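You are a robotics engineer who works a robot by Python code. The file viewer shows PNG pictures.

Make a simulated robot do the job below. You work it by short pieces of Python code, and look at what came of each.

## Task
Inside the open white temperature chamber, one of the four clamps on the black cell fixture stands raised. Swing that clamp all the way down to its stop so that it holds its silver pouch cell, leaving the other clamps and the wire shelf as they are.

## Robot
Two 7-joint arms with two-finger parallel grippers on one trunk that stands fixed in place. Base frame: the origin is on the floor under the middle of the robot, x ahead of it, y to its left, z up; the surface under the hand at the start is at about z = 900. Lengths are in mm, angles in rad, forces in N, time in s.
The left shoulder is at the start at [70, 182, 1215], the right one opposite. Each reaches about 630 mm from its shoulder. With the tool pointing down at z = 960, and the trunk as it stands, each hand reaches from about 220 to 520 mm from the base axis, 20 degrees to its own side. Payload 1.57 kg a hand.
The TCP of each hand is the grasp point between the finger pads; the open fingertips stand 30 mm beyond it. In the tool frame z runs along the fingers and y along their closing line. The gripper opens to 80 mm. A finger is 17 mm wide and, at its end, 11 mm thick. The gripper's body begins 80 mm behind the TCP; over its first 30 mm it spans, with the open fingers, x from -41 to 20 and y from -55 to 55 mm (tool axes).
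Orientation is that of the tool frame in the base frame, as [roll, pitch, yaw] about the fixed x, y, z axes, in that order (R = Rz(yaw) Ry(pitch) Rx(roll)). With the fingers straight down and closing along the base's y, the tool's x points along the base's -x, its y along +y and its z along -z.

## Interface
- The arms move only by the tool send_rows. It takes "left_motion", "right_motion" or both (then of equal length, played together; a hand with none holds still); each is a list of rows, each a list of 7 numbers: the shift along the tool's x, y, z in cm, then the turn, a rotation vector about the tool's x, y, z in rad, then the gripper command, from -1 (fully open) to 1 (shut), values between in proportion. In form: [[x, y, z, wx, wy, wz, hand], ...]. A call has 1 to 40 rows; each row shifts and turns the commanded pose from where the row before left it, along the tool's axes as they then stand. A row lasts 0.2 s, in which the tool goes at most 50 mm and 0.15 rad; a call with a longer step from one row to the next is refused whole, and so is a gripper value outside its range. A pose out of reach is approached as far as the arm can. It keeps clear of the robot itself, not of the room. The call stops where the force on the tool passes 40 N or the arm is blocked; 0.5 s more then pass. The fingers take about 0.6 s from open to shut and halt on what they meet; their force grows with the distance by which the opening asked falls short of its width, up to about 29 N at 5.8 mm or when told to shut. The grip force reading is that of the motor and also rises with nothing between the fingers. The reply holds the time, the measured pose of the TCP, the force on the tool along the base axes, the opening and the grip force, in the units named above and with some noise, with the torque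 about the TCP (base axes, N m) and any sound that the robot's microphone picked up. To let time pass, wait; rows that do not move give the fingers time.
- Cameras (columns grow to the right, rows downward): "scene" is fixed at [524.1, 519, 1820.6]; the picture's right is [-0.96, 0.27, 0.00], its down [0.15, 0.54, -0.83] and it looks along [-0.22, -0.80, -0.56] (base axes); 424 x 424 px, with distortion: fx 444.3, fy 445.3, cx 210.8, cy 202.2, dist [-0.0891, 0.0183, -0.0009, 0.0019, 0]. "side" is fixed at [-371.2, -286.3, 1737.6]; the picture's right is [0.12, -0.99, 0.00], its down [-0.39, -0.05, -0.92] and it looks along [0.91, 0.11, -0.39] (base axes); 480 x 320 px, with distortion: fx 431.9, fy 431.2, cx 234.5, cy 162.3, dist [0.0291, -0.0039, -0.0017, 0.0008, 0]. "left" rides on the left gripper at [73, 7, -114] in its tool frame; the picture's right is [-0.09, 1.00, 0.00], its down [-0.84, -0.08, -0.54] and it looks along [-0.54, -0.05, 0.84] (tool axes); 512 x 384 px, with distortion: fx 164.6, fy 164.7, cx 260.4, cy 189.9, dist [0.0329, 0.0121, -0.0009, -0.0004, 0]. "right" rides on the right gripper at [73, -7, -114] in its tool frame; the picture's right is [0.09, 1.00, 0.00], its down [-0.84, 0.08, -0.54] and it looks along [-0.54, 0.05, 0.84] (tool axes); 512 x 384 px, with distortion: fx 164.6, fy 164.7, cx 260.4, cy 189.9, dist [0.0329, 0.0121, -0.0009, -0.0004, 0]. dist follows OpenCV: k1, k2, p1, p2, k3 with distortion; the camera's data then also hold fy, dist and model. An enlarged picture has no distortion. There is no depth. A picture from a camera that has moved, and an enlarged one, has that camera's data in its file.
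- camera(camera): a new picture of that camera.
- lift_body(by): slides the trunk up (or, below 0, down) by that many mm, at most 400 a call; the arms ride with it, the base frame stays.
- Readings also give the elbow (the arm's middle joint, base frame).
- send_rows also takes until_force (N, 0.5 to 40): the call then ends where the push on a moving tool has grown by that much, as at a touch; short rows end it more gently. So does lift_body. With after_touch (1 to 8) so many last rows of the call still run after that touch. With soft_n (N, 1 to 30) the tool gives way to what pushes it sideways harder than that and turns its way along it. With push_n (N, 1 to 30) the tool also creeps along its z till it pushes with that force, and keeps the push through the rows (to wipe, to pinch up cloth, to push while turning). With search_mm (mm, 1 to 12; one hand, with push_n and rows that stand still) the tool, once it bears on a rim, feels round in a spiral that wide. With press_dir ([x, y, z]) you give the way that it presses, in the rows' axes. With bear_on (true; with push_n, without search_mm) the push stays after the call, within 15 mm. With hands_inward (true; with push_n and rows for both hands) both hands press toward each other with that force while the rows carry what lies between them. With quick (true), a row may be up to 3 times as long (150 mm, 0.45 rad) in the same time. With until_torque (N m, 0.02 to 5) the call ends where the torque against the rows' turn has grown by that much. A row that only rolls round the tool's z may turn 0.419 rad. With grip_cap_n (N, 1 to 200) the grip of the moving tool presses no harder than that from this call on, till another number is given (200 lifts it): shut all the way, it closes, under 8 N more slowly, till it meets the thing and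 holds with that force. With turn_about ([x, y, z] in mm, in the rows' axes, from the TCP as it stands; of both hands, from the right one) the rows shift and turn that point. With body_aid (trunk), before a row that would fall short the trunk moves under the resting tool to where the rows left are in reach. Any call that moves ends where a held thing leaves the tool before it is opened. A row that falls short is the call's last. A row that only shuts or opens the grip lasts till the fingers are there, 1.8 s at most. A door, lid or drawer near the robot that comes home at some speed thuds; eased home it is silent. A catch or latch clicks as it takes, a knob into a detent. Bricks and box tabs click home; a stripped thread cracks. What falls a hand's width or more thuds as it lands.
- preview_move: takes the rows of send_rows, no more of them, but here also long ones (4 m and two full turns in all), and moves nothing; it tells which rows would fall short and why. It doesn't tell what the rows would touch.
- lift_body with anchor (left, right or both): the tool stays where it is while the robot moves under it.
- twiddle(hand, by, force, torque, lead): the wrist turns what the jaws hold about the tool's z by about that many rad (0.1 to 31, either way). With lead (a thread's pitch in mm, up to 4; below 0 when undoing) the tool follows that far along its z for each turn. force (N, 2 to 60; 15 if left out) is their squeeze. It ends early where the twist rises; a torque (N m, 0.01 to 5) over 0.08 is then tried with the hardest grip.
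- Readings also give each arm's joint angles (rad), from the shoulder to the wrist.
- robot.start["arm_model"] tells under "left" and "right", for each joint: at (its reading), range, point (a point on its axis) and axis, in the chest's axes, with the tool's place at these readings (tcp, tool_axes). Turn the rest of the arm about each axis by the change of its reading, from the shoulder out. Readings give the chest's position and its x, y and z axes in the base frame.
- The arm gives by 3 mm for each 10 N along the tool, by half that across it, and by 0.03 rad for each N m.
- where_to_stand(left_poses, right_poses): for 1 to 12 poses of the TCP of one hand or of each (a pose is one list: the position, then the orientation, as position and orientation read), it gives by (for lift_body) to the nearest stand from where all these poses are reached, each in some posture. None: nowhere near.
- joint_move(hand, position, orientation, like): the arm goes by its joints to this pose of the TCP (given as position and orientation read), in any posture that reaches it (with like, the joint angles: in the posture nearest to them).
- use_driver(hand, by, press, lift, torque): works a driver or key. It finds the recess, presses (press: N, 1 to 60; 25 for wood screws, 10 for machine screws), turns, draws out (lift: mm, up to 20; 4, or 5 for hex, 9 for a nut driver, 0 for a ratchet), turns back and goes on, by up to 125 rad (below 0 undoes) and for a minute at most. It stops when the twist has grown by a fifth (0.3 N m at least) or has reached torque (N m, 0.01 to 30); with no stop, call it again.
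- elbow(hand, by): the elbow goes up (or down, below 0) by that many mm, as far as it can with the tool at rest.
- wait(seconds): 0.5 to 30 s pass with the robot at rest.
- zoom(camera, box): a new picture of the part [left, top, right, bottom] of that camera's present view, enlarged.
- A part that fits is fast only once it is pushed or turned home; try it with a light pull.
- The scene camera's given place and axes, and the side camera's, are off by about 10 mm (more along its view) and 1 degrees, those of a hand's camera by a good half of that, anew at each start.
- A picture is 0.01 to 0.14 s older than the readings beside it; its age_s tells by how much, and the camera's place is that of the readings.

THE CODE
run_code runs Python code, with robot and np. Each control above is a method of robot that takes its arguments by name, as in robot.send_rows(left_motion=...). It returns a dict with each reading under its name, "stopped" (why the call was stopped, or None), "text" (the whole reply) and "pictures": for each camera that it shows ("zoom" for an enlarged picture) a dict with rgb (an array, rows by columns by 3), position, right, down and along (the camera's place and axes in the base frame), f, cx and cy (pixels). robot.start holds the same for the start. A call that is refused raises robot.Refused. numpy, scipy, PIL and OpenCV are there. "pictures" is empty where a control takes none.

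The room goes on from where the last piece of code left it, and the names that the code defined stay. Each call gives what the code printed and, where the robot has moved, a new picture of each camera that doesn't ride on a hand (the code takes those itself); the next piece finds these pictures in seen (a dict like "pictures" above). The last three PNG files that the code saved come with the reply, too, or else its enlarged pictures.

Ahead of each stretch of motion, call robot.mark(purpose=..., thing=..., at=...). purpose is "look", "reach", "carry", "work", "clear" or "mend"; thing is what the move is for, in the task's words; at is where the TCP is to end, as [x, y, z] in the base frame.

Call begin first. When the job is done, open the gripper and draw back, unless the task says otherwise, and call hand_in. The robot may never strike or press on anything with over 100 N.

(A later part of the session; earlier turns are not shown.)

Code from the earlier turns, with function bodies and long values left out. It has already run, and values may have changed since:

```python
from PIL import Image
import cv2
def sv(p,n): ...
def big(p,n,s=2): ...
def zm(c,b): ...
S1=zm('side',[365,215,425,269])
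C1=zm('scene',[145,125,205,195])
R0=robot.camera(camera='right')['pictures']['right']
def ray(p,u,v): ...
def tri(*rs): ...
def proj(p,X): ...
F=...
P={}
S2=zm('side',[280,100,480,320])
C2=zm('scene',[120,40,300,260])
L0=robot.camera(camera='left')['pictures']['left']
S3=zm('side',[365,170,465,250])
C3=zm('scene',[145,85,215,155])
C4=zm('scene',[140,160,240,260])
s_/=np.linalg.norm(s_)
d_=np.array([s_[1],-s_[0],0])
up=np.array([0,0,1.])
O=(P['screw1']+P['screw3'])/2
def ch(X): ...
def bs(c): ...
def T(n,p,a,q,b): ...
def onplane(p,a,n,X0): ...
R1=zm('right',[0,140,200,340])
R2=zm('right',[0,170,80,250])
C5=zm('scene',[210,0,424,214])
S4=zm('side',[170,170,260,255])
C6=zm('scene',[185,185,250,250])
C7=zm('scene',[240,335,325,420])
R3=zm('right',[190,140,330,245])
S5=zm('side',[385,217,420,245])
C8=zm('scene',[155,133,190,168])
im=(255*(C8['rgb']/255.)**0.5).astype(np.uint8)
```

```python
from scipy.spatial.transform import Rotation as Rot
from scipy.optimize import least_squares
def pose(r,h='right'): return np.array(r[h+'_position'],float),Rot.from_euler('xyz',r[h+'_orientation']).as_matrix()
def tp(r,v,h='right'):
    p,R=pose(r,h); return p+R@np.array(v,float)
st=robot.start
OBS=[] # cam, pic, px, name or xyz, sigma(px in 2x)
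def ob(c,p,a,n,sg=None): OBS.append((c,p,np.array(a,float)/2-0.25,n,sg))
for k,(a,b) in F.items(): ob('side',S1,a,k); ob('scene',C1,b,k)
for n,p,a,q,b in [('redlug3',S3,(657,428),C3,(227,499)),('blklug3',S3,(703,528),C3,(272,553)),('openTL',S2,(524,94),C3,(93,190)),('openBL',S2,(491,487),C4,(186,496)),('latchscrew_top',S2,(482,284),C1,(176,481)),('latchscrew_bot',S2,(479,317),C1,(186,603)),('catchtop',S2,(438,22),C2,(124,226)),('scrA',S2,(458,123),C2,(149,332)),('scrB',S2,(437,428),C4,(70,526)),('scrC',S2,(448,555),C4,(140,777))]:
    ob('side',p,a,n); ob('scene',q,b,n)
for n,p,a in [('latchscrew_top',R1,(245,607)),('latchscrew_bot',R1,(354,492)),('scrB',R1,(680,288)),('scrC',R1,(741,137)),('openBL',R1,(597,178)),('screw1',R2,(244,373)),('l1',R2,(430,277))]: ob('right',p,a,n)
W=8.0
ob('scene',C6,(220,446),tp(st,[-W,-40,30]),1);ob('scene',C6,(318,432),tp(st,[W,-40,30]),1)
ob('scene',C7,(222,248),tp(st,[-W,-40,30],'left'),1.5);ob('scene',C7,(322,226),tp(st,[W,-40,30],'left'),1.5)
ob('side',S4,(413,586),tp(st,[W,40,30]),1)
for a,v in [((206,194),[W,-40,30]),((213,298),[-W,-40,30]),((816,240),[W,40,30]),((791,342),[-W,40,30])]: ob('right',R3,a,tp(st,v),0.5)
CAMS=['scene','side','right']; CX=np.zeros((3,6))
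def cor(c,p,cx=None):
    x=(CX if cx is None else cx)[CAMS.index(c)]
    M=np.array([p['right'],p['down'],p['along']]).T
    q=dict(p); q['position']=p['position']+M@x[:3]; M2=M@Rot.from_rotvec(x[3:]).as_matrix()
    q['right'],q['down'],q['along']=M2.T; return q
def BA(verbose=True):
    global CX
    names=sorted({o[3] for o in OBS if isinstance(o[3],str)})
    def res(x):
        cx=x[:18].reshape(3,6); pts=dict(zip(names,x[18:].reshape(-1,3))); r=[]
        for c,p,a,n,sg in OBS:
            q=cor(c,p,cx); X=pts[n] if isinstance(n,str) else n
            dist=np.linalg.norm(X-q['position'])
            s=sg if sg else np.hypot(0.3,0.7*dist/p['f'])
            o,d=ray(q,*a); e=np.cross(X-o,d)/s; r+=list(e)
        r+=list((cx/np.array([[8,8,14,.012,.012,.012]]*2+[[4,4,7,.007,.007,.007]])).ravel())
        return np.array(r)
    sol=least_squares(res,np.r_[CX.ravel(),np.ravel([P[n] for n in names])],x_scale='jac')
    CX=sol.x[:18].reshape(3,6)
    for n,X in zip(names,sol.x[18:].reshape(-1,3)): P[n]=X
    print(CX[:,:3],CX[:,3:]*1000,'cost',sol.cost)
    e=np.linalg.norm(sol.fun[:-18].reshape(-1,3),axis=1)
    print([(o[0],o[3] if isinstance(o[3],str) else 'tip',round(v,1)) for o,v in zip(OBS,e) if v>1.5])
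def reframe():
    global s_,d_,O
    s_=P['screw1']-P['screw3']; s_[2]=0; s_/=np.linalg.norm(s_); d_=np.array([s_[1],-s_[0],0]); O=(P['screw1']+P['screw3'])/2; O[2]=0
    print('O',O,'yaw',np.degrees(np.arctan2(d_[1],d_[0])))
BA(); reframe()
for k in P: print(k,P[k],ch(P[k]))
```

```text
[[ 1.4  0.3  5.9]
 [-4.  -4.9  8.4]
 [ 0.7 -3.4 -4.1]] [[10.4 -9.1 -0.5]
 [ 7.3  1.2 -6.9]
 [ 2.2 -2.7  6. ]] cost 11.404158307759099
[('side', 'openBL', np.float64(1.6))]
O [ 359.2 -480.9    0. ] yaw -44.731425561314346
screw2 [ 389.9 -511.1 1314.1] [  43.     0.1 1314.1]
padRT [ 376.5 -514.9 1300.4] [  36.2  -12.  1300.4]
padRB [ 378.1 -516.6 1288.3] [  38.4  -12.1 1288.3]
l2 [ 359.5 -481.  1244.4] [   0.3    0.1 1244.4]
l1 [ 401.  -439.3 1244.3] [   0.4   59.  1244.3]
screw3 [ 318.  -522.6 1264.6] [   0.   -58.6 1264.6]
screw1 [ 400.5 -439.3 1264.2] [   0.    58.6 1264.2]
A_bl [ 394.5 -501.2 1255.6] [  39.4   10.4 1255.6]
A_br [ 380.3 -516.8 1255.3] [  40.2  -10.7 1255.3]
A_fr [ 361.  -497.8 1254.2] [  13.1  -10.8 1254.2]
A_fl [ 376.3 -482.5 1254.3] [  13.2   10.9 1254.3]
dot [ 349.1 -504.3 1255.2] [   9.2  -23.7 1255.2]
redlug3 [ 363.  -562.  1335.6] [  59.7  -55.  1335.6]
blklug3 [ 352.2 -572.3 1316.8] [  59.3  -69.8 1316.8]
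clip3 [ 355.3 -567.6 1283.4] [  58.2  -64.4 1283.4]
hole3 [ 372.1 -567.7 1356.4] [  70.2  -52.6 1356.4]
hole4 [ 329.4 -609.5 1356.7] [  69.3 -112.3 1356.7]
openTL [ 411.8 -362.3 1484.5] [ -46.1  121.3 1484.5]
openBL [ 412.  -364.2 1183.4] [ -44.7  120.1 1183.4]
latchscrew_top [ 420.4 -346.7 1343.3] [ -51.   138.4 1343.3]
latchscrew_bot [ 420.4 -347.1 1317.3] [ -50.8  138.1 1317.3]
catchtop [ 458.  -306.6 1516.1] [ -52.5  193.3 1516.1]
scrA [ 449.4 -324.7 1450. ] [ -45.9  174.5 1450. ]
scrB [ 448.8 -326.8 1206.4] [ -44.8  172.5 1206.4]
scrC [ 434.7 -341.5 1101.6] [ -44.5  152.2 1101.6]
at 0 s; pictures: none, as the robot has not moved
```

```python
def T2(n,p,a,q,b,c1='side',c2='scene'):
    X,e=tri(ray(cor(c1,p),a[0]/2-.25,a[1]/2-.25),ray(cor(c2,q),b[0]/2-.25,b[1]/2-.25));print(n,ch(X),np.array(e));return X
T2('tabFL',S5,(381,172),C8,(45,296));T2('tabFR',S5,(521,238),C8,(120,241));T2('tabBR',S5,(588,183),C8,(52,209))
T2('bodyFR',S5,(675,436),C8,(230,275));T2('bodyBR',S5,(766,338),C8,(130,210));T2('screw',S5,(486,160),C8,(46,238))
def ons(c,p,a,s): return ch(onplane(cor(c,p),(a[0]-.5,a[1]-.5),s_,bs([0,s,0])))
print('tab base FR',ons('side',S5,(524,333),-6.5))
print('body bottom FR',ons('side',S1,(653,457),-23),'top',ons('side',S1,(668,241),-23))
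print('closed3 tab top front L',ons('scene',C8,(668,522),-58.6+6.5),'bottom',ons('scene',C8,(670,590),-58.6+6.5),'root top',ons('scene',C8,(612,490),-58.6+6.5))
print('closed3 body top front L',ons('scene',C8,(530,560),-58.6+23),'bot',ons('scene',C8,(525,660),-58.6+23),'cross rear',ons('scene',C8,(443,530),-58.6+23))
for nm,a in [('box bottom',(440,260)),('box top',(428,88)),('box top far',(405,65))]:
    for y in (15,20,-20):
        X=onplane(cor('scene',C4),a,np.array([0,1.,0]),tp(st,[0,y,0])); p,R=pose(st); print(nm,R.T@(X-p))
print(ch(st['right_position']),ch([70,-182,1215]),ch(st['right_elbow']))
# glass door free top corner
for a in [(582,271),(62,247)]:
    X=onplane(cor('scene',C5),a,up,np.array([0,0,1500.]));print('glass',X,ch(X))
```

```text
tabFL [  39.1    6.7 1311.6] [0. 0.]
tabFR [  38.7   -6.7 1312.1] [0.3 0.3]
tabBR [  47.6   -6.8 1313.9] [0. 0.]
bodyFR [  37.1  -23.4 1301.6] [0.1 0.1]
bodyBR [  49.6  -23.2 1306.3] [0.1 0.1]
screw [  43.4    0.1 1314.4] [0.1 0.1]
tab base FR [  42.2   -6.5 1301.3]
body bottom FR [  45.4  -23.  1259. ] top [  36.8  -23.  1303.1]
closed3 tab top front L [   1.   -52.1 1267.7] bottom [   1.1  -52.1 1259.2] root top [   8.2  -52.1 1269.8]
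closed3 body top front L [   8.2  -35.6 1268.7] bot [   9.6  -35.6 1256. ] cross rear [  19.6  -35.6 1269.5]
box bottom [-40.2  14.9 -79.6]
box bottom [-41.2  19.9 -82.9]
box bottom [-32.7 -20.1 -57. ]
box top [ -41.5   14.8 -123.1]
box top [ -42.6   19.8 -126. ]
box top [ -34.2  -20.1 -102.8]
box top far [ -46.3   14.8 -129.5]
box top far [ -47.3   19.8 -132.3]
box top far [ -39.2  -20.2 -109.4]
[-226.7  196.2 1297.9] [-415.9    8.8 1215. ] [-307.6   38.5 1402.7]
glass [-103.4 -421.3 1500. ] [-370.6 -283.3 1500. ]
glass [ 193.3 -561.2 1500. ] [ -61.4 -173.8 1500. ]
at 0 s; pictures: none, as the robot has not moved
```

```python
from scipy.spatial.transform import Slerp
def Rtool(pdeg):
    a=np.radians(pdeg); z=np.cos(a)*d_-np.sin(a)*up; y=s_; return np.array([np.cross(y,z),y,z]).T
def g(w): return float(np.clip(1-2*w/80,-1,1))
def rows_from(p,R,L):
    out=[]
    for q,Q,h in L:
        out.append([*(R.T@(q-p)/10),*Rot.from_matrix(R.T@Q).as_rotvec(),h]); p,R=q,Q
    return [[float(v) for v in r] for r in out]
H=np.array([51.6,1263.0]); TH0=79.
def uv(u,v,th):
    a=np.radians(th); return np.array([H[0]-u*np.cos(a)+v*np.sin(a),0,H[1]+u*np.sin(a)+v*np.cos(a)])
Rg=Rtool(35); pg=bs(uv(44.7,1.3,TH0))-Rg@np.array([8.5,0,30])
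ppre=pg-Rg[:,2]*35
p0,R0m=pose(st)
sl=Slerp([0,1],Rot.from_matrix([R0m,Rg]))
c0=ch(p0); c3=ch(ppre); c1=np.array([-190,70,1300.]); c2=np.array([-110,-5,1362.])
N=18;L=[]
sm=lambda t:(lambda x:x*x*(3-2*x))(np.clip(t,0,1))
for i in range(1,N+1):
    t=sm(i/N); c=(1-t)**3*c0+3*(1-t)**2*t*c1+3*(1-t)*t*t*c2+t**3*c3
    Q=sl(sm(i/(N-2))).as_matrix(); L.append((bs(c),Q,g(80-56*sm(i/12))))
    print(i,c,'tip',ch(bs(c)+Q[:,2]*30),'wrist',ch(bs(c)-Q[:,2]*210))
rows1=rows_from(p0,R0m,L)
K=Rg.T@(bs(uv(48.7,1.3,TH0))-pg); print('K',K)
L2=[(pg,Rg,g(24))]
for t in np.linspace(0,1,9)[1:]:
    Q=Rtool(35-17*t); L2.append((bs(uv(48.7,1.3,TH0*(1-t)))-Q@K,Q,g(24)))
print(robot.preview_move(right_motion=rows_from(p0,R0m,L+L2))['text'])
print(np.max([np.linalg.norm(r[:3]) for r in rows1]),np.max([np.linalg.norm(r[3:6]) for r in rows1]))
```

```text
1 [-225.8  192.8 1298. ] tip [-225.4  192.9 1268. ] wrist [-228.1  192.2 1508. ]
2 [-222.8  183.4 1298.3] tip [-221.6  183.8 1268.3] wrist [-231.3  180.3 1508.1]
3 [-217.9  169.  1299.3] tip [-215.3  169.9 1269.4] wrist [-235.9  162.6 1508.4]
4 [-210.8  150.9 1301.3] tip [-206.4  152.4 1271.6] wrist [-241.3  140.6 1508.8]
5 [-201.5  130.4 1304.6] tip [-195.   132.4 1275.4] wrist [-246.8  116.3 1509.1]
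6 [-189.7  108.9 1309.3] tip [-180.9  111.3 1280.7] wrist [-251.6   91.6 1509.2]
7 [-175.7   87.4 1315.3] tip [-164.4   90.2 1287.6] wrist [-254.9   68.  1508.8]
8 [-159.5   67.1 1322.2] tip [-145.7   70.  1295.7] wrist [-256.1   47.  1507.5]
9 [-141.3   48.9 1329.4] tip [-125.2   51.7 1304.3] wrist [-254.6   29.5 1505.2]
10 [-121.8   33.4 1336.4] tip [-103.4   35.9 1312.8] wrist [-250.2   16.  1501.6]
11 [-101.4   21.  1342.5] tip [ -81.2   23.  1320.5] wrist [-243.1    6.7 1496.9]
12 [ -80.9   11.7 1347.3] tip [ -59.1   13.2 1326.7] wrist [-233.5    1.3 1491.2]
13 [ -61.1    5.5 1350.5] tip [ -38.1    6.5 1331.3] wrist [-222.2   -1.1 1485.1]
14 [ -42.9    1.9 1352.2] tip [ -19.     2.3 1334. ] wrist [-210.    -1.4 1479.3]
15 [ -27.1    0.2 1352.6] tip [  -2.7    0.3 1335.1] wrist [-197.9   -0.7 1474.8]
16 [ -14.8   -0.2 1352.2] tip [   9.7   -0.2 1335. ] wrist [-186.9   -0.2 1472.7]
17 [  -6.9   -0.1 1351.6] tip [  17.7   -0.1 1334.4] wrist [-178.9   -0.1 1472.1]
18 [  -4.    -0.  1351.4] tip [  20.6   -0.  1334.2] wrist [-176.    -0.  1471.8]
K [ 5.7 -0.  27.1]
right hand would fall short: row 6, 7, 8, 9 (row 6: joint 1, 6 at its end (1 is at the shoulder); short by 7.0 mm and 0.017 rad; another posture of the arm reaches the last pose; with body_aid the robot looks for a place from which the rows are in reach)
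2.6873151163299087 0.11349376317896069
at 0 s; pictures: scene, side
```

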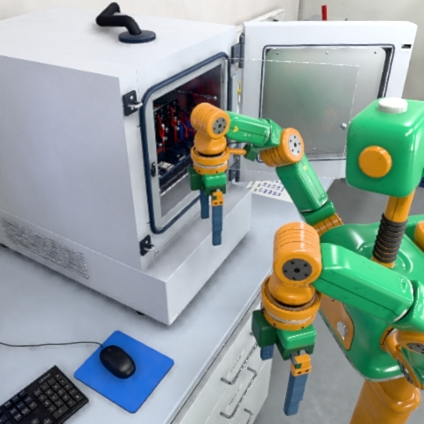

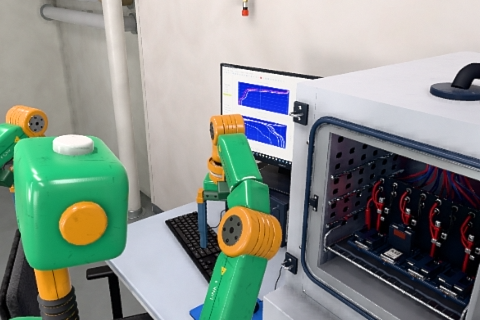

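```python
c1=np.array([-150,95,1305.]); c2=np.array([-85,-5,1358.])
L=[]
for i in range(1,N+1):
    t=sm(i/N); c=(1-t)**3*c0+3*(1-t)**2*t*c1+3*(1-t)*t*t*c2+t**3*c3
    Q=sl(sm(i/(N-2))).as_matrix(); L.append((bs(c),Q,g(80-56*sm(i/11))))
    print(i,c,'tip',ch(bs(c)+Q[:,2]*30),'wrist',ch(bs(c)-Q[:,2]*210))
rows1=rows_from(p0,R0m,L)
print(robot.preview_move(right_motion=rows_from(p0,R0m,L+L2))['text'])
```

```text
1 [-224.7  193.4 1298.1] tip [-224.4  193.5 1268.1] wrist [-227.1  192.8 1508.1]
2 [-218.9  185.8 1298.8] tip [-217.7  186.2 1268.8] wrist [-227.4  182.7 1508.6]
3 [-209.9  173.7 1300.2] tip [-207.3  174.7 1270.3] wrist [-227.9  167.3 1509.3]
4 [-198.2  158.1 1302.6] tip [-193.8  159.6 1272.9] wrist [-228.7  147.8 1510.1]
5 [-184.4  139.7 1306.1] tip [-177.9  141.7 1276.9] wrist [-229.8  125.6 1510.7]
6 [-168.9  119.5 1310.8] tip [-160.1  122.  1282.3] wrist [-230.8  102.3 1510.8]
7 [-152.3   98.5 1316.6] tip [-141.   101.3 1289. ] wrist [-231.5   79.1 1510.1]
8 [-134.9   77.7 1323.1] tip [-121.1   80.6 1296.6] wrist [-231.5   57.6 1508.4]
9 [-117.    58.3 1329.8] tip [-100.8   61.  1304.7] wrist [-230.2   38.9 1505.6]
10 [ -99.    41.  1336.2] tip [ -80.7   43.5 1312.6] wrist [-227.4   23.6 1501.4]
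11 [ -81.3   26.6 1341.9] tip [ -61.1   28.6 1319.8] wrist [-223.    12.4 1496.2]
12 [ -64.3   15.5 1346.3] tip [ -42.5   17.  1325.8] wrist [-216.9    5.  1490.2]
13 [ -48.3    7.7 1349.5] tip [ -25.3    8.6 1330.2] wrist [-209.4    1.1 1484. ]
14 [ -34.     2.9 1351.2] tip [ -10.1    3.4 1333.1] wrist [-201.1   -0.3 1478.3]
15 [ -21.8    0.6 1351.9] tip [   2.6    0.7 1334.4] wrist [-192.5   -0.3 1474.1]
16 [ -12.3   -0.1 1351.8] tip [  12.3   -0.1 1334.6] wrist [-184.3   -0.1 1472.3]
17 [  -6.2   -0.1 1351.5] tip [  18.4   -0.1 1334.3] wrist [-178.2   -0.1 1472. ]
18 [  -4.    -0.  1351.4] tip [  20.6   -0.  1334.2] wrist [-176.    -0.  1471.8]
right hand would fall short: row 8, 9 (row 8: joint 1, 6 at its end (1 is at the shoulder); short by 10.0 mm and 0.035 rad; another posture of the arm reaches the last pose; with body_aid the robot looks for a place from which the rows are in reach)
at 0 s; pictures: scene, side
```

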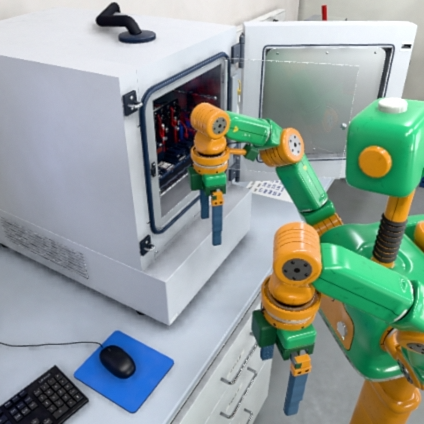

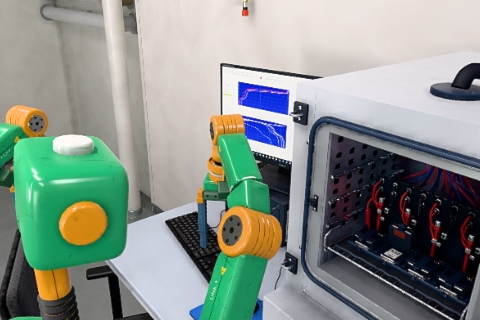

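```python
AM=st['arm_model']['right']; CP=np.array(st['chest position']); CA=np.array(st['chest axes']).T
def fk(q):
    R=np.eye(3);t=np.zeros(3);pts=[]
    for a,p,q0,qq in zip(AM['axis'],AM['point'],AM['at'],q):
        p=np.array(p); pts.append(CP+CA@(R@p+t)); Ri=Rot.from_rotvec(np.array(a)*(qq-q0)).as_matrix()
        t=t+R@(p-Ri@p); R=R@Ri
    return CP+CA@(R@np.array(AM['tcp'])+t),CA@R@np.array(AM['tool_axes']).T,pts
lo,hi=np.array(AM['range']).T
def ik(p,Q,q0):
    def f(q):
        a,B,_=fk(q); return np.r_[a-p,200*Rot.from_matrix(B.T@Q).as_rotvec(),2*(q-q0)]
    s=least_squares(f,np.clip(q0,lo+1e-4,hi-1e-4),bounds=(lo,hi)); return s.x,np.linalg.norm(s.fun[:6])
def mk(c1,c2,nr,N=18):
    L=[]
    for i in range(1,N+1):
        t=sm(i/N); c=(1-t)**3*c0+3*(1-t)**2*t*np.array(c1)+3*(1-t)*t*t*np.array(c2)+t**3*c3
        x=min(i/nr,1); Q=sl(0.6*sm(x)+0.4*x).as_matrix(); L.append((bs(c),Q,g(80-56*sm(i/11))))
    return L
for a in [([-170,90,1305],[-90,-5,1355],12),([-175,90,1295],[-90,-5,1345],13),([-175,90,1285],[-90,-5,1335],13)]:
    L=mk(*a); print(a,robot.preview_move(right_motion=rows_from(p0,R0m,L+L2))['text'])
L=mk([-175,90,1295],[-90,-5,1345],13)
q=np.array(AM['at'])
for i,(p,Q,h) in enumerate(L+L2):
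    q,e=ik(p,Q,q); print(i+1,np.round(q,2).tolist(),round(e,1),'elb',ch(fk(q)[2][3]),'tip',ch(p+30*Q[:,2]),'wr',ch(p-210*Q[:,2]))
```

```text
([-170, 90, 1305], [-90, -5, 1355], 12) right hand would fall short: row 7, 8, 9 (row 7: joint 1, 6 at its end (1 is at the shoulder); short by 5.0 mm and 0.017 rad; another posture of the arm reaches the last pose; with body_aid the robot looks for a place from which the rows are in reach)
([-175, 90, 1295], [-90, -5, 1345], 13) right hand would fall short: row 8, 9 (row 8: joint 1, 6 at its end (1 is at the shoulder); short by 28.0 mm and 0.122 rad; another posture of the arm reaches the last pose; with body_aid the robot looks for a place from which the rows are in reach)
([-175, 90, 1285], [-90, -5, 1335], 13) right hand would fall short: row 8, 9 (row 8: joint 1, 6 at its end (1 is at the shoulder); short by 24.0 mm and 0.105 rad; another posture of the arm reaches the last pose; with body_aid the robot looks for a place from which the rows are in reach)
1 [2.77, 0.34, -2.4, 1.01, -0.58, 1.98, -2.71] 0.0 elb [-309.    32.2 1405.7] tip [-224.2  193.7 1267.9] wr [-233.4  190.5 1507.7]
2 [2.84, 0.38, -2.42, 1.12, -0.61, 1.92, -2.66] 0.0 elb [-312.3   15.8 1408.8] tip [-218.5  186.3 1267.9] wr [-240.8  178.4 1506.8]
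3 [2.93, 0.43, -2.45, 1.24, -0.65, 1.85, -2.6] 0.0 elb [-316.4   -4.6 1410.5] tip [-209.9  174.4 1268.5] wr [-248.6  161.5 1505. ]
4 [2.97, 0.55, -2.36, 1.37, -0.79, 1.85, -2.48] 0.0 elb [-308.6  -27.6 1403.3] tip [-198.4  158.8 1270.1] wr [-256.2  141.5 1502.4]
5 [2.97, 0.69, -2.22, 1.48, -0.96, 1.9, -2.34] 0.0 elb [-295.   -48.2 1389.5] tip [-184.3  140.5 1273. ] wr [-262.8  119.6 1498.9]
6 [2.97, 0.81, -2.11, 1.58, -1.11, 1.96, -2.25] 0.0 elb [-284.4  -65.4 1374.9] tip [-167.9  120.2 1277.5] wr [-267.7   97.5 1494.6]
7 [2.97, 0.91, -2.04, 1.65, -1.25, 2.01, -2.21] 2.1 elb [-276.4  -79.2 1360.5] tip [-149.4   99.1 1283.5] wr [-270.2   76.4 1489.6]
8 [2.97, 0.99, -2.02, 1.7, -1.39, 2.01, -2.2] 10.9 elb [-270.5  -88.9 1348. ] tip [-129.5   78.2 1290.7] wr [-269.6   57.3 1484.4]
9 [2.97, 1.06, -2.0, 1.72, -1.54, 2.01, -2.22] 15.4 elb [-265.7  -97.3 1335.9] tip [-108.6   58.6 1298.6] wr [-265.8   41.1 1479. ]
10 [2.97, 1.12, -1.97, 1.73, -1.67, 2.01, -2.25] 14.4 elb [-262.1 -104.5 1324.2] tip [ -87.3   41.1 1306.7] wr [-258.9   28.1 1473.9]
11 [2.97, 1.18, -1.95, 1.73, -1.79, 2.01, -2.29] 8.3 elb [-259.7 -110.1 1314.4] tip [ -66.3   26.5 1314.4] wr [-249.3   18.4 1469.5]
12 [2.97, 1.21, -1.94, 1.72, -1.89, 2.0, -2.32] 0.0 elb [-258.2 -113.5 1307.8] tip [ -46.2   15.2 1321.2] wr [-237.5   11.6 1466.1]
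13 [2.96, 1.23, -1.96, 1.68, -1.96, 1.94, -2.35] 0.0 elb [-256.7 -113.9 1304.7] tip [ -27.8    7.2 1326.6] wr [-224.4    7.2 1464.2]
14 [2.94, 1.21, -1.97, 1.59, -1.98, 1.88, -2.41] 0.0 elb [-255.8 -111.4 1306.6] tip [ -11.9    2.7 1329.9] wr [-208.5    2.7 1467.5]
15 [2.92, 1.2, -1.98, 1.51, -1.99, 1.83, -2.46] 0.0 elb [-254.9 -108.1 1309.1] tip [   1.5    0.5 1332.1] wr [-195.1    0.5 1469.7]
16 [2.9, 1.18, -1.99, 1.45, -2.0, 1.79, -2.49] 0.0 elb [-254.  -104.9 1311.6] tip [  11.7   -0.2 1333.4] wr [-184.9   -0.2 1471. ]
17 [2.88, 1.17, -1.99, 1.41, -2.0, 1.76, -2.51] 0.0 elb [-253.4 -102.4 1313.3] tip [  18.3   -0.1 1334. ] wr [-178.3   -0.1 1471.6]
18 [2.87, 1.16, -1.99, 1.39, -2.0, 1.75, -2.51] 0.0 elb [-253.1 -101.5 1314. ] tip [  20.6   -0.  1334.2] wr [-176.    -0.  1471.8]
19 [2.8, 1.19, -2.02, 1.34, -2.02, 1.63, -2.53] 0.0 elb [-246.9  -99.4 1305.5] tip [  49.2   -0.  1314.1] wr [-147.4   -0.  1451.7]
20 [2.83, 1.25, -2.02, 1.47, -2.06, 1.66, -2.48] 0.0 elb [-247.4 -108.5 1294.7] tip [  41.     0.  1312.2] wr [-160.6    0.  1442.5]
21 [2.85, 1.32, -2.02, 1.6, -2.1, 1.68, -2.44] 0.0 elb [-247.8 -116.1 1283.1] tip [  33.2    0.  1309. ] wr [-173.    -0.  1431.7]
22 [2.87, 1.38, -2.01, 1.72, -2.14, 1.71, -2.4] 0.0 elb [-248.2 -122.5 1270.8] tip [  26.1    0.  1304.5] wr [-184.5    0.  1419.4]
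23 [2.88, 1.45, -2.01, 1.83, -2.19, 1.72, -2.37] 0.0 elb [-248.6 -127.8 1257.9] tip [  20.     0.  1298.8] wr [-194.8   -0.  1405.9]
24 [2.88, 1.51, -2.01, 1.94, -2.23, 1.73, -2.34] 0.0 elb [-249.4 -132.3 1244.4] tip [  14.9   -0.  1292.2] wr [-203.7   -0.  1391.3]
25 [2.88, 1.58, -2.02, 2.03, -2.29, 1.73, -2.32] 0.0 elb [-250.7 -136.  1230.5] tip [  11.     0.  1284.9] wr [-211.1    0.  1375.8]
26 [2.87, 1.64, -2.02, 2.12, -2.34, 1.73, -2.3] 0.0 elb [-252.7 -139.1 1216.3] tip [   8.5    0.  1277. ] wr [-216.8   -0.  1359.6]
27 [2.85, 1.71, -2.03, 2.19, -2.41, 1.71, -2.29] 0.0 elb [-255.6 -141.7 1202. ] tip [   7.4    0.  1268.9] wr [-220.8    0.  1343. ]
at 0 s; pictures: scene, side
```

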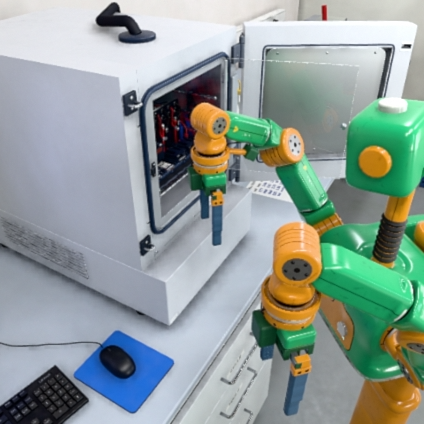

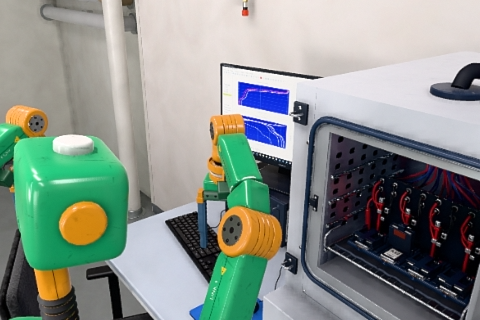

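```python
w0=ch(p0-210*R0m[:,2]); w3=ch(ppre-210*Rg[:,2])
def mkw(w1,w2,nr,N=18):
    L=[]
    for i in range(1,N+1):
        t=sm(i/N); w=(1-t)**3*w0+3*(1-t)**2*t*np.array(w1)+3*(1-t)*t*t*np.array(w2)+t**3*w3
        Q=sl(sm(i/nr)).as_matrix(); L.append((bs(w)+210*Q[:,2],Q,g(80-56*sm(i/11))))
    return L
L=mkw([-215,90,1505],[-222,-5,1485],16)
q=np.array(AM['at'])
for i,(p,Q,h) in enumerate(L):
    q,e=ik(p,Q,q); print(i+1,np.round(q,2).tolist(),round(e,1),'elb',ch(fk(q)[2][3]),'tip',ch(p+30*Q[:,2]),'wr',ch(p-210*Q[:,2]))
print(robot.preview_move(right_motion=rows_from(p0,R0m,L+L2))['text'])
```

```text
1 [2.75, 0.32, -2.42, 0.95, -0.56, 2.01, -2.76] 0.0 elb [-307.6   39.2 1404. ] tip [-223.9  194.3 1267.8] wr [-226.7  193.5 1507.8]
2 [2.78, 0.34, -2.43, 1.0, -0.58, 1.98, -2.75] 0.0 elb [-307.5   30.6 1405.1] tip [-216.1  188.9 1267.8] wr [-225.8  185.5 1507.5]
3 [2.82, 0.39, -2.46, 1.06, -0.62, 1.93, -2.74] 0.0 elb [-307.6   17.8 1406.1] tip [-204.   180.3 1268. ] wr [-224.6  173.  1507. ]
4 [2.88, 0.44, -2.49, 1.13, -0.68, 1.88, -2.71] 0.0 elb [-308.1    1.8 1406.5] tip [-188.3  168.6 1268.9] wr [-223.2  156.8 1506. ]
5 [2.94, 0.49, -2.53, 1.21, -0.74, 1.83, -2.69] 0.0 elb [-309.1  -16.  1405.5] tip [-169.9  154.1 1270.8] wr [-221.7  138.  1504.6]
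6 [2.97, 0.6, -2.45, 1.28, -0.9, 1.83, -2.61] 0.0 elb [-300.2  -35.8 1396.5] tip [-149.5  137.2 1274.1] wr [-220.2  117.5 1502.6]
7 [2.97, 0.73, -2.34, 1.34, -1.09, 1.86, -2.54] 0.0 elb [-288.3  -53.8 1382.8] tip [-128.1  118.5 1278.9] wr [-218.6   96.3 1500.1]
8 [2.97, 0.84, -2.25, 1.39, -1.26, 1.89, -2.5] 0.0 elb [-279.2  -68.6 1368.9] tip [-106.3   98.6 1285.2] wr [-216.7   75.7 1497.1]
9 [2.97, 0.93, -2.18, 1.43, -1.41, 1.92, -2.48] 0.0 elb [-272.4  -80.5 1355.8] tip [ -84.8   78.6 1292.8] wr [-214.3   56.4 1493.7]
10 [2.97, 1.0, -2.12, 1.45, -1.55, 1.92, -2.48] 0.0 elb [-267.6  -89.7 1344.3] tip [ -64.3   59.3 1301.3] wr [-211.1   39.5 1490.1]
11 [2.97, 1.06, -2.09, 1.47, -1.67, 1.91, -2.48] 0.0 elb [-264.2  -96.4 1334.8] tip [ -45.2   41.7 1310.1] wr [-207.2   25.5 1486.5]
12 [2.97, 1.1, -2.07, 1.47, -1.78, 1.88, -2.49] 0.0 elb [-262.  -101.1 1327.5] tip [ -27.9   26.7 1318.6] wr [-202.4   14.7 1483. ]
13 [2.97, 1.13, -2.07, 1.46, -1.86, 1.85, -2.49] 0.0 elb [-260.5 -103.9 1322.5] tip [ -12.8   14.8 1326.1] wr [-196.9    7.2 1479.8]
14 [2.97, 1.14, -2.08, 1.45, -1.91, 1.8, -2.49] 0.0 elb [-259.5 -105.3 1319.6] tip [  -0.     6.4 1331.8] wr [-191.1    2.7 1477.1]
15 [2.96, 1.15, -2.08, 1.43, -1.95, 1.77, -2.49] 0.0 elb [-258.6 -105.5 1318.1] tip [   9.8    1.5 1335.2] wr [-185.4    0.5 1474.9]
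16 [2.95, 1.15, -2.09, 1.41, -1.96, 1.74, -2.49] 0.0 elb [-257.7 -104.9 1317.5] tip [  16.    -0.2 1335.5] wr [-180.6   -0.2 1473.2]
17 [2.94, 1.15, -2.09, 1.4, -1.96, 1.73, -2.5] 0.0 elb [-257.1 -104.1 1317.4] tip [  19.3   -0.1 1334.5] wr [-177.3   -0.1 1472.2]
18 [2.94, 1.15, -2.09, 1.39, -1.96, 1.72, -2.5] 0.0 elb [-256.9 -103.8 1317.4] tip [  20.6   -0.  1334.2] wr [-176.    -0.  1471.8]
every row is in reach
at 0 s; pictures: scene, side
```

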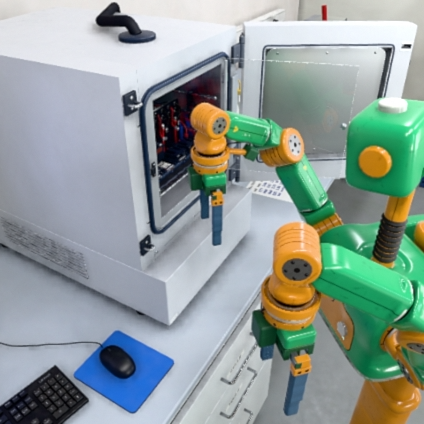

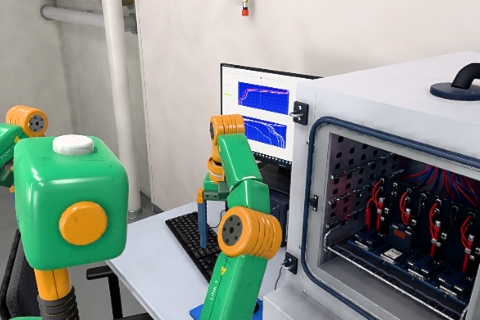

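```python
robot.mark(purpose='reach',thing='raised clamp on the black cell fixture',at=[float(v) for v in pg])
r1=robot.send_rows(right_motion=rows_from(p0,R0m,L)); print(r1['text'])
p1,Q1=pose(r1); print(ch(p1),ch(ppre),Rot.from_matrix(Rg.T@Q1).as_rotvec()*1000,ch(r1['right_elbow']))
R4=robot.camera(camera='right')['pictures']['right']; big(R4,'a.png')
S6=zm('side',[350,195,425,260]); big(S6,'b.png')
C9=zm('scene',[145,110,215,180]); big(C9,'c.png')
```

```text
clock: 4.7
left_position: [336.7, 180.4, 1295.4]
left_orientation: [3.14, 0.0, -3.142]
left_contact_force: [-0.2, 0.0, -0.2]
left_wrist_torque: [0.0, 0.02, -0.02]
left_gripper_width: 80.0
left_grasp_force: 0.0
left_joint angles: [2.733, 0.332, -2.381, 0.963, -0.572, 2.012, -2.744]
left_elbow: [169.4, 237.8, 1404.6]
right_position: [354.8, -479.0, 1348.2]
right_orientation: [-3.138, 0.959, 2.367]
right_contact_force: [-0.4, -0.1, 0.0]
right_wrist_torque: [-0.03, 0.02, -0.01]
right_gripper_width: 24.9
right_grasp_force: 0.1
right_joint angles: [2.773, 1.194, -1.836, 1.424, -2.058, 1.808, -2.529]
right_elbow: [112.6, -376.6, 1307.5]
right joints allow a turn about the tool's z of: [5.585, -0.524]
trunk travel left (down, up): [-852.0, 88.0]
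chest position: [2.4, -1.7, 1214.0]
chest axes: [[1.0, 0.0, -0.0018], [0.0, 1.0, 0.0012], [0.0018, -0.0012, 1.0]]
[  -4.5   -1.8 1348.2] [  -4.    -0.  1351.4] [-1.4  0.9 -3.5] [-248.6  -99.5 1307.5]
at 5 s; pictures: scene, side, a.png, b.png, c.png
```

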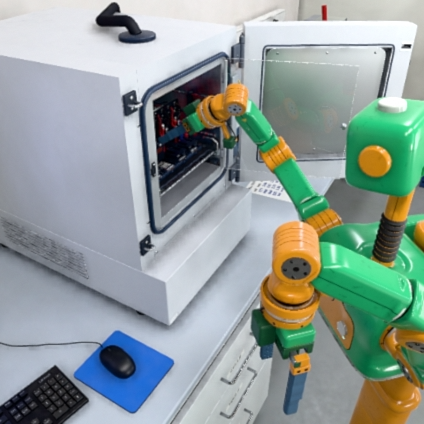

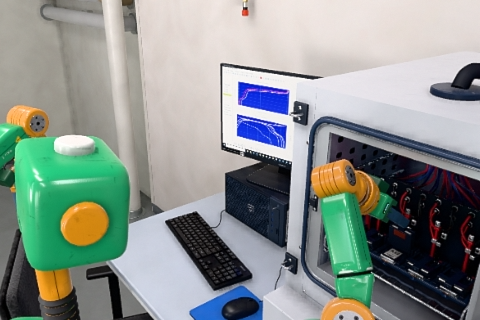

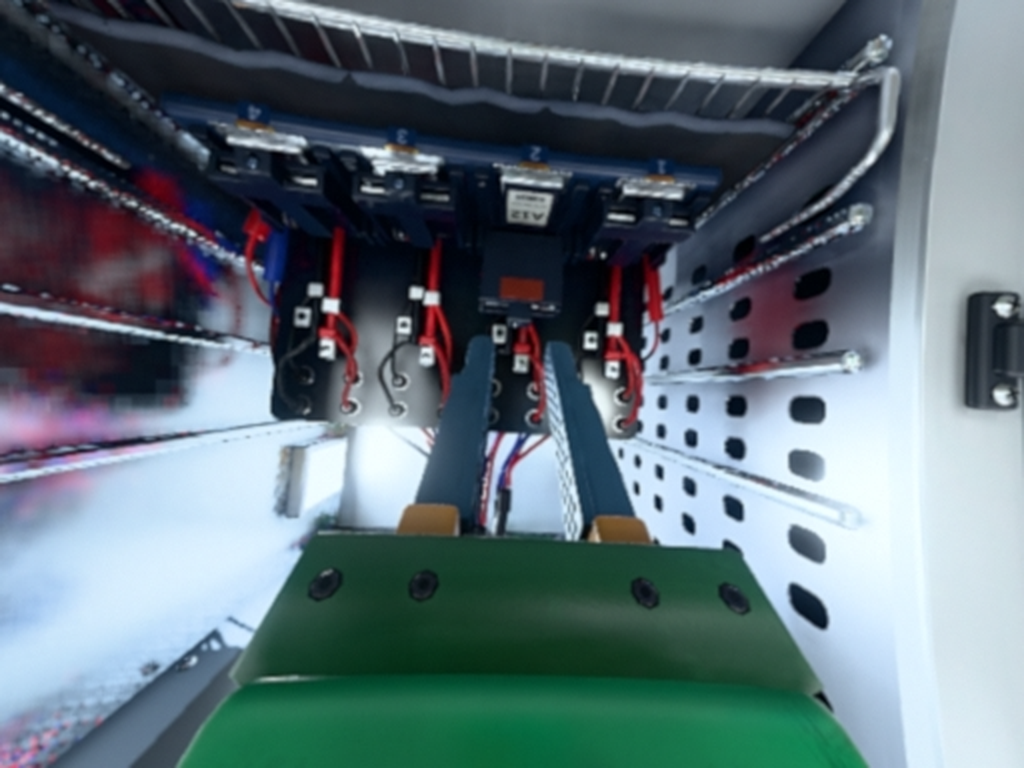

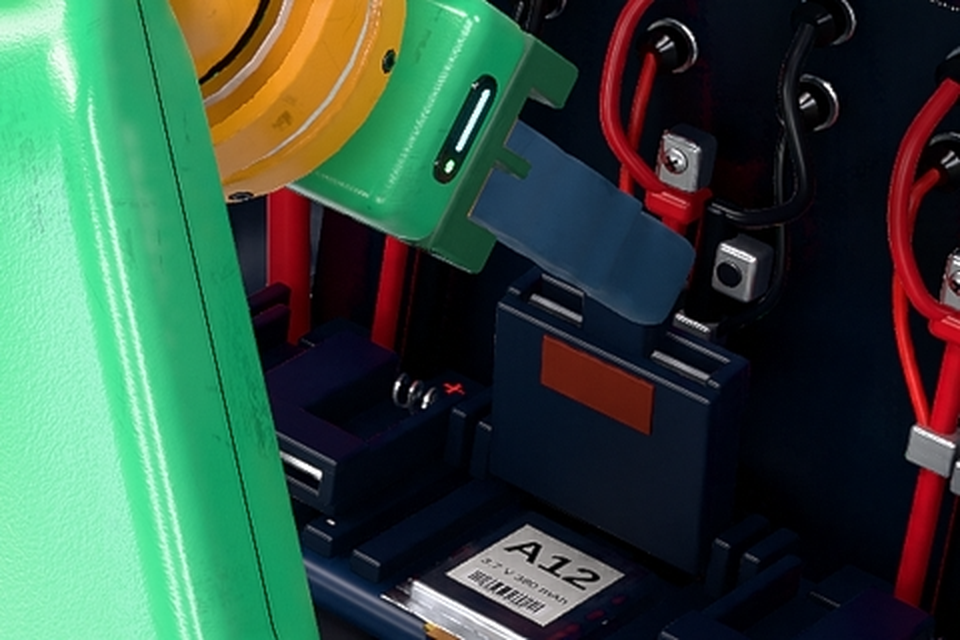

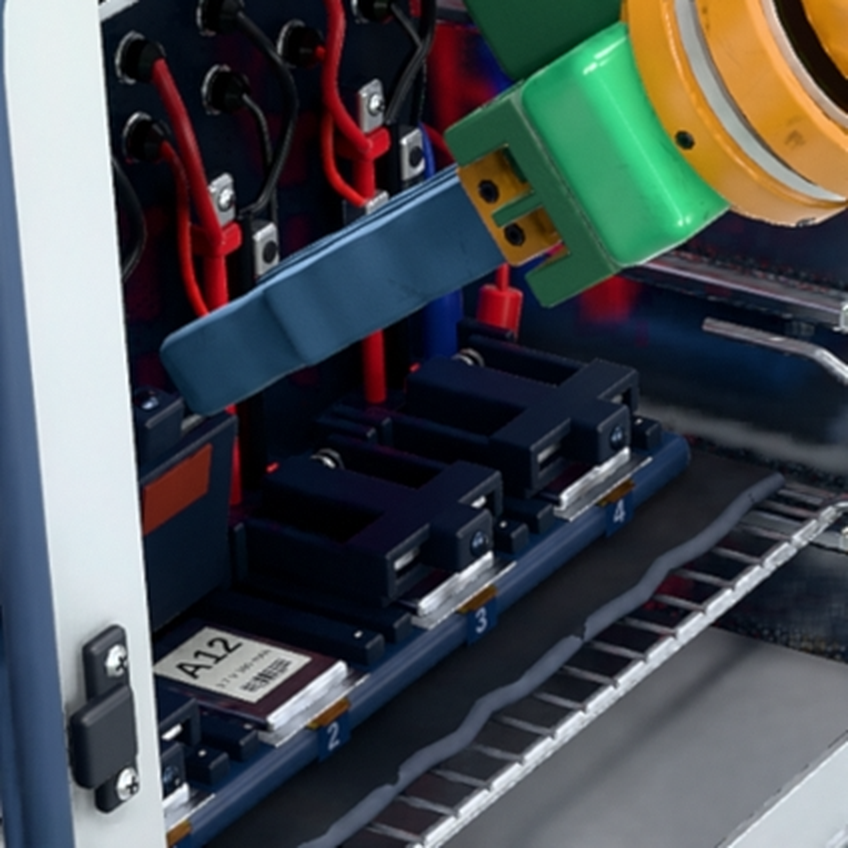

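```python
def gam(p,n,gm=0.6,pts=None,c=None):
    im=(255*(p['rgb']/255.)**gm).astype(np.uint8); im=cv2.resize(im,None,fx=2,fy=2,interpolation=cv2.INTER_CUBIC)
    if pts is not None:
        for X in pts:
            u,v=proj(cor(c,p),X)*2+0.5; cv2.circle(im,(int(round(u)),int(round(v))),2,(255,255,0),-1)
    Image.fromarray(im).save(n)
z=robot.zoom(camera='right',box=[215,125,305,192]); R5=z['pictures']['zoom']; print(z.keys(),R5['position'],R4['position'],tp(r1,[73,-7,-114]))
R6=zm('right',[170,55,350,190])
tips=[tp(r1,[a,b*12.4,30]) for a in (-W,W) for b in (-1,1)]
pts=tips+[P[k] for k in ['screw2','padRT','padRB','l1','l2','screw1','screw3','A_bl','A_br','A_fr','A_fl','redlug3','blklug3']]
gam(R5,'a.png',0.6,pts,'right'); gam(R6,'b.png',0.6,pts,'right')
C10=zm('scene',[150,125,185,160]); gam(C10,'c.png',0.6,[tp(r1,[a,b,30]) for a in (-8.5,8.5) for b in (12.4,23.4)],'scene')
```

```text
dict_keys(['stopped', 'text', '5.70 times; it has an f, cx and cy of its own', 'pictures']) [ 253.5 -388.5 1355.8] [ 253.5 -388.5 1355.8] [ 253.5 -389.1 1353.9]
at 5 s; pictures: a.png, b.png, c.png
```

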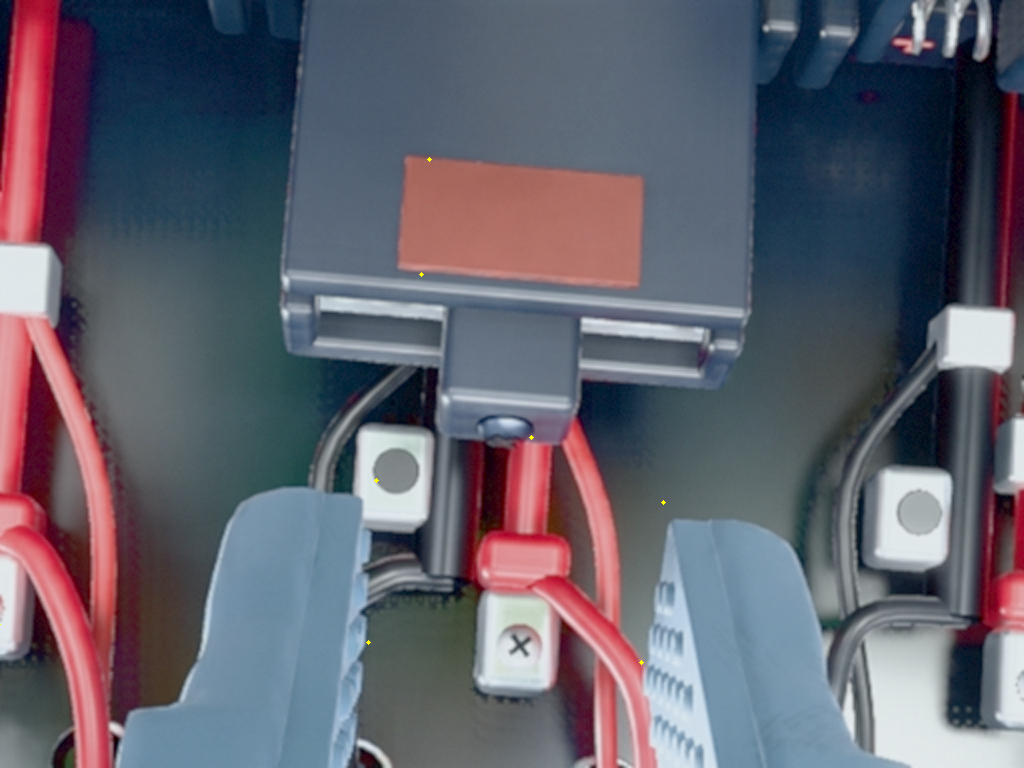

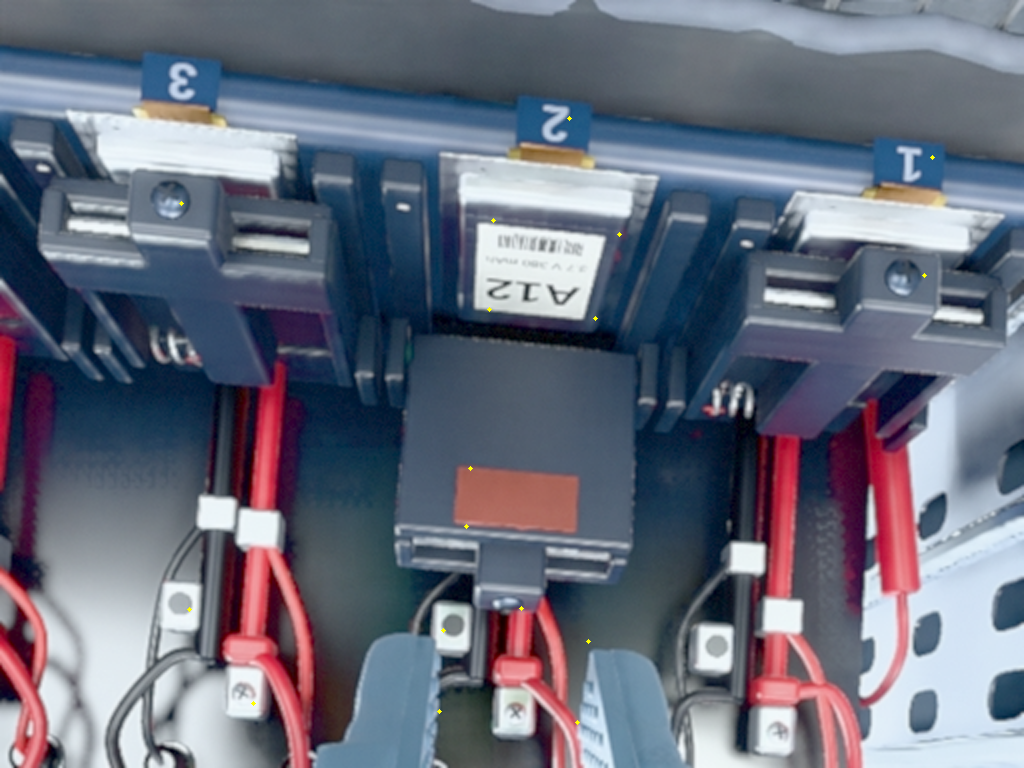

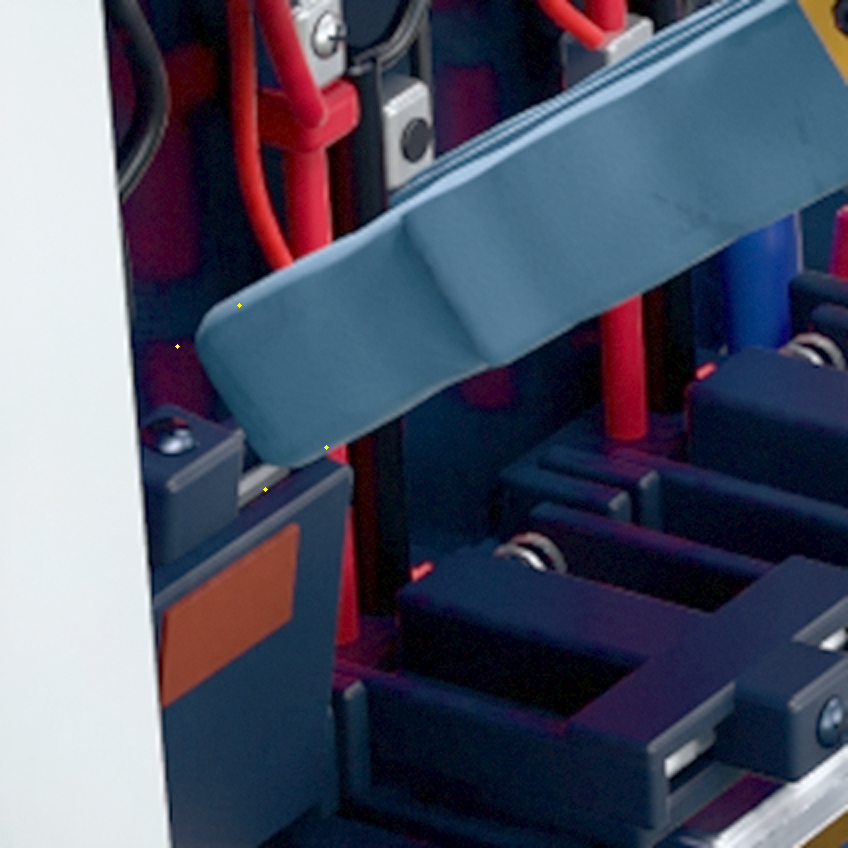

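```python
r1b=robot.wait(seconds=0.5); print(r1b['text'])
for i in range(4): print(robot.camera(camera='right')['pictures']['right']['position'])
print(tp(r1b,[73,-7,-114]))
```

```text
clock: 5.2
left_position: [336.8, 180.3, 1295.4]
left_orientation: [3.14, 0.0, -3.142]
left_contact_force: [-0.9, 0.5, 0.7]
left_mean force: [-0.04, -0.18, -0.13]
left_wrist_torque: [0.04, -0.01, 0.03]
left_gripper_width: 80.0
left_grasp_force: 0.0
left_joint angles: [2.733, 0.332, -2.381, 0.963, -0.572, 2.012, -2.744]
left_elbow: [169.4, 237.8, 1404.6]
right_position: [354.8, -478.9, 1348.5]
right_orientation: [-3.138, 0.959, 2.367]
right_contact_force: [0.1, 0.8, 0.2]
right_mean force: [0.06, -0.19, 0.05]
right_wrist_torque: [-0.01, -0.01, 0.03]
right_gripper_width: 24.9
right_grasp_force: 0.1
right_joint angles: [2.773, 1.194, -1.834, 1.422, -2.058, 1.808, -2.529]
right_elbow: [112.2, -377.3, 1307.6]
trunk travel left (down, up): [-852.0, 88.0]
chest position: [2.5, -1.8, 1214.0]
chest axes: [[1.0, 0.0, -0.0019], [0.0, 1.0, 0.0012], [0.0019, -0.0012, 1.0]]
[ 253.4 -388.5 1356.1]
[ 253.4 -388.5 1356.1]
[ 253.4 -388.5 1356.1]
[ 253.4 -388.5 1356.1]
[ 253.5 -389.  1354.2]
at 5 s; pictures: scene, side
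```

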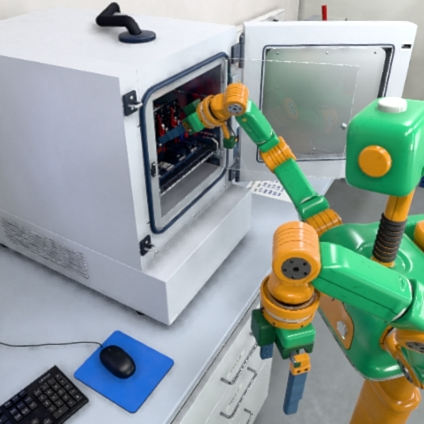

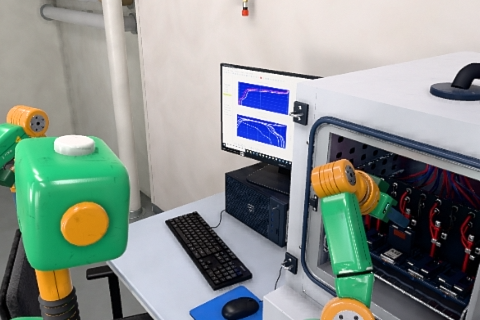

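```python
o2=[(R6,(182,81),None),(R6,(554,123),'l2'),(R6,(909,164),'l1'),(R6,(168,199),'screw3'),(R6,(904,277),'screw1'),(R6,(478,224),'A_fr'),(R6,(605,236),'A_fl'),(R6,(474,310),'A_br'),(R6,(583,320),'A_bl'),(R6,(403,207),'dot'),(R6,(242,694),'redlug3'),(R6,(178,603),'blklug3'),(R5,(406,157),'padRB'),(R5,(399,268),'padRT'),(R5,(505,434),'screw2')]
o2=[o for o in o2 if o[2]]
def f(x):
    cx=CX.copy();cx[2]=x
    return np.ravel([(proj(cor('right',p,cx),P[n])-(np.array(a)/2-.25))*170/p['f'] for p,a,n in o2])
s=least_squares(f,CX[2],x_scale='jac'); print(s.x[:3],s.x[3:]*1000,s.fun.reshape(-1,2))
CX2=CX.copy();CX2[2]=s.x
def rr(p,a): return ray(cor('right',p,CX2),a[0]/2-.25,a[1]/2-.25)
def rc(c,p,a): return ray(cor(c,p),a[0]/2-.25,a[1]/2-.25)
p1,Q1=pose(r1b)
print('cam in tool',Q1.T@(cor('right',R5,CX2)['position']-p1))
for nm,a in [('-y +x',(361,497)),('+y +x',(671,520)),('+y -x',(645,680))]:
    o,d=rr(R5,a); o=Q1.T@(o-p1); d=Q1.T@d
    print(nm,[o+d*(z-o[2])/d[2] for z in (28,30,32)])
for nm,a,ys in [('upper tip',(222,308),(12,15,18)),('lower tip',(290,466),(15,18,21)),('tip edge',(232,412),(15,18,21)),('lower edge',(400,408),(15,18,21)),('upper edge',(320,252),(11,13,15))]:
    o,d=rc('scene',C10,a); o=Q1.T@(o-p1); d=Q1.T@d
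    print(nm,[o+d*(y-o[1])/d[1] for y in ys])
S7=zm('side',[392,205,422,232]); gam(S7,'a.png',0.5,[tp(r1b,[a,b,30]) for a in (-8.5,8.5) for b in (-12.4,-23.4)],'side')
print('tab top in tool',Q1.T@(bs(uv(50.6,1.3,TH0))-p1))
```

```text
[ 3.3 -1.3 -6.1] [ 7.8 -0.2 -1. ] [[-0.  -0.2]
 [ 0.3 -0.2]
 [ 0.5  0.4]
 [-0.3  0.4]
 [ 0.3 -0.4]
 [-0.2  0.1]
 [ 0.6 -0.1]
 [-0.3 -0. ]
 [-0.  -0.4]
 [-0.1  0.6]
 [ 0.2  0.2]
 [-0.2 -0.1]
 [-0.5  0.1]
 [-0.2 -0.3]]
cam in tool [  76.7   -3.7 -119.6]
-y +x [array([  6.7, -10.8,  28. ]), array([  5.8, -10.9,  30. ]), array([  4.8, -11. ,  32. ])]
+y +x [array([ 7. , 16.1, 28. ]), array([ 6.1, 16.3, 30. ]), array([ 5.1, 16.6, 32. ])]
+y -x [array([-9.2, 15.9, 28. ]), array([-10.3,  16.2,  30. ]), array([-11.5,  16.4,  32. ])]
upper tip [array([-8.8, 12. , 32.8]), array([-9. , 15. , 29.9]), array([-9.2, 18. , 27.1])]
lower tip [array([ 8.5, 15. , 33.4]), array([ 8.2, 18. , 30.5]), array([ 8. , 21. , 27.7])]
tip edge [array([ 0.8, 15. , 36.5]), array([ 0.6, 18. , 33.6]), array([ 0.4, 21. , 30.7])]
lower edge [array([ 8.6, 15. , 15.8]), array([ 8.3, 18. , 13. ]), array([ 8.1, 21. , 10.2])]
upper edge [array([-8.9, 11. , 17.7]), array([-9. , 13. , 15.9]), array([-9.1, 15. , 14. ])]
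tab top in tool [ 1.7  1.6 59.6]
at 5 s; pictures: a.png
```

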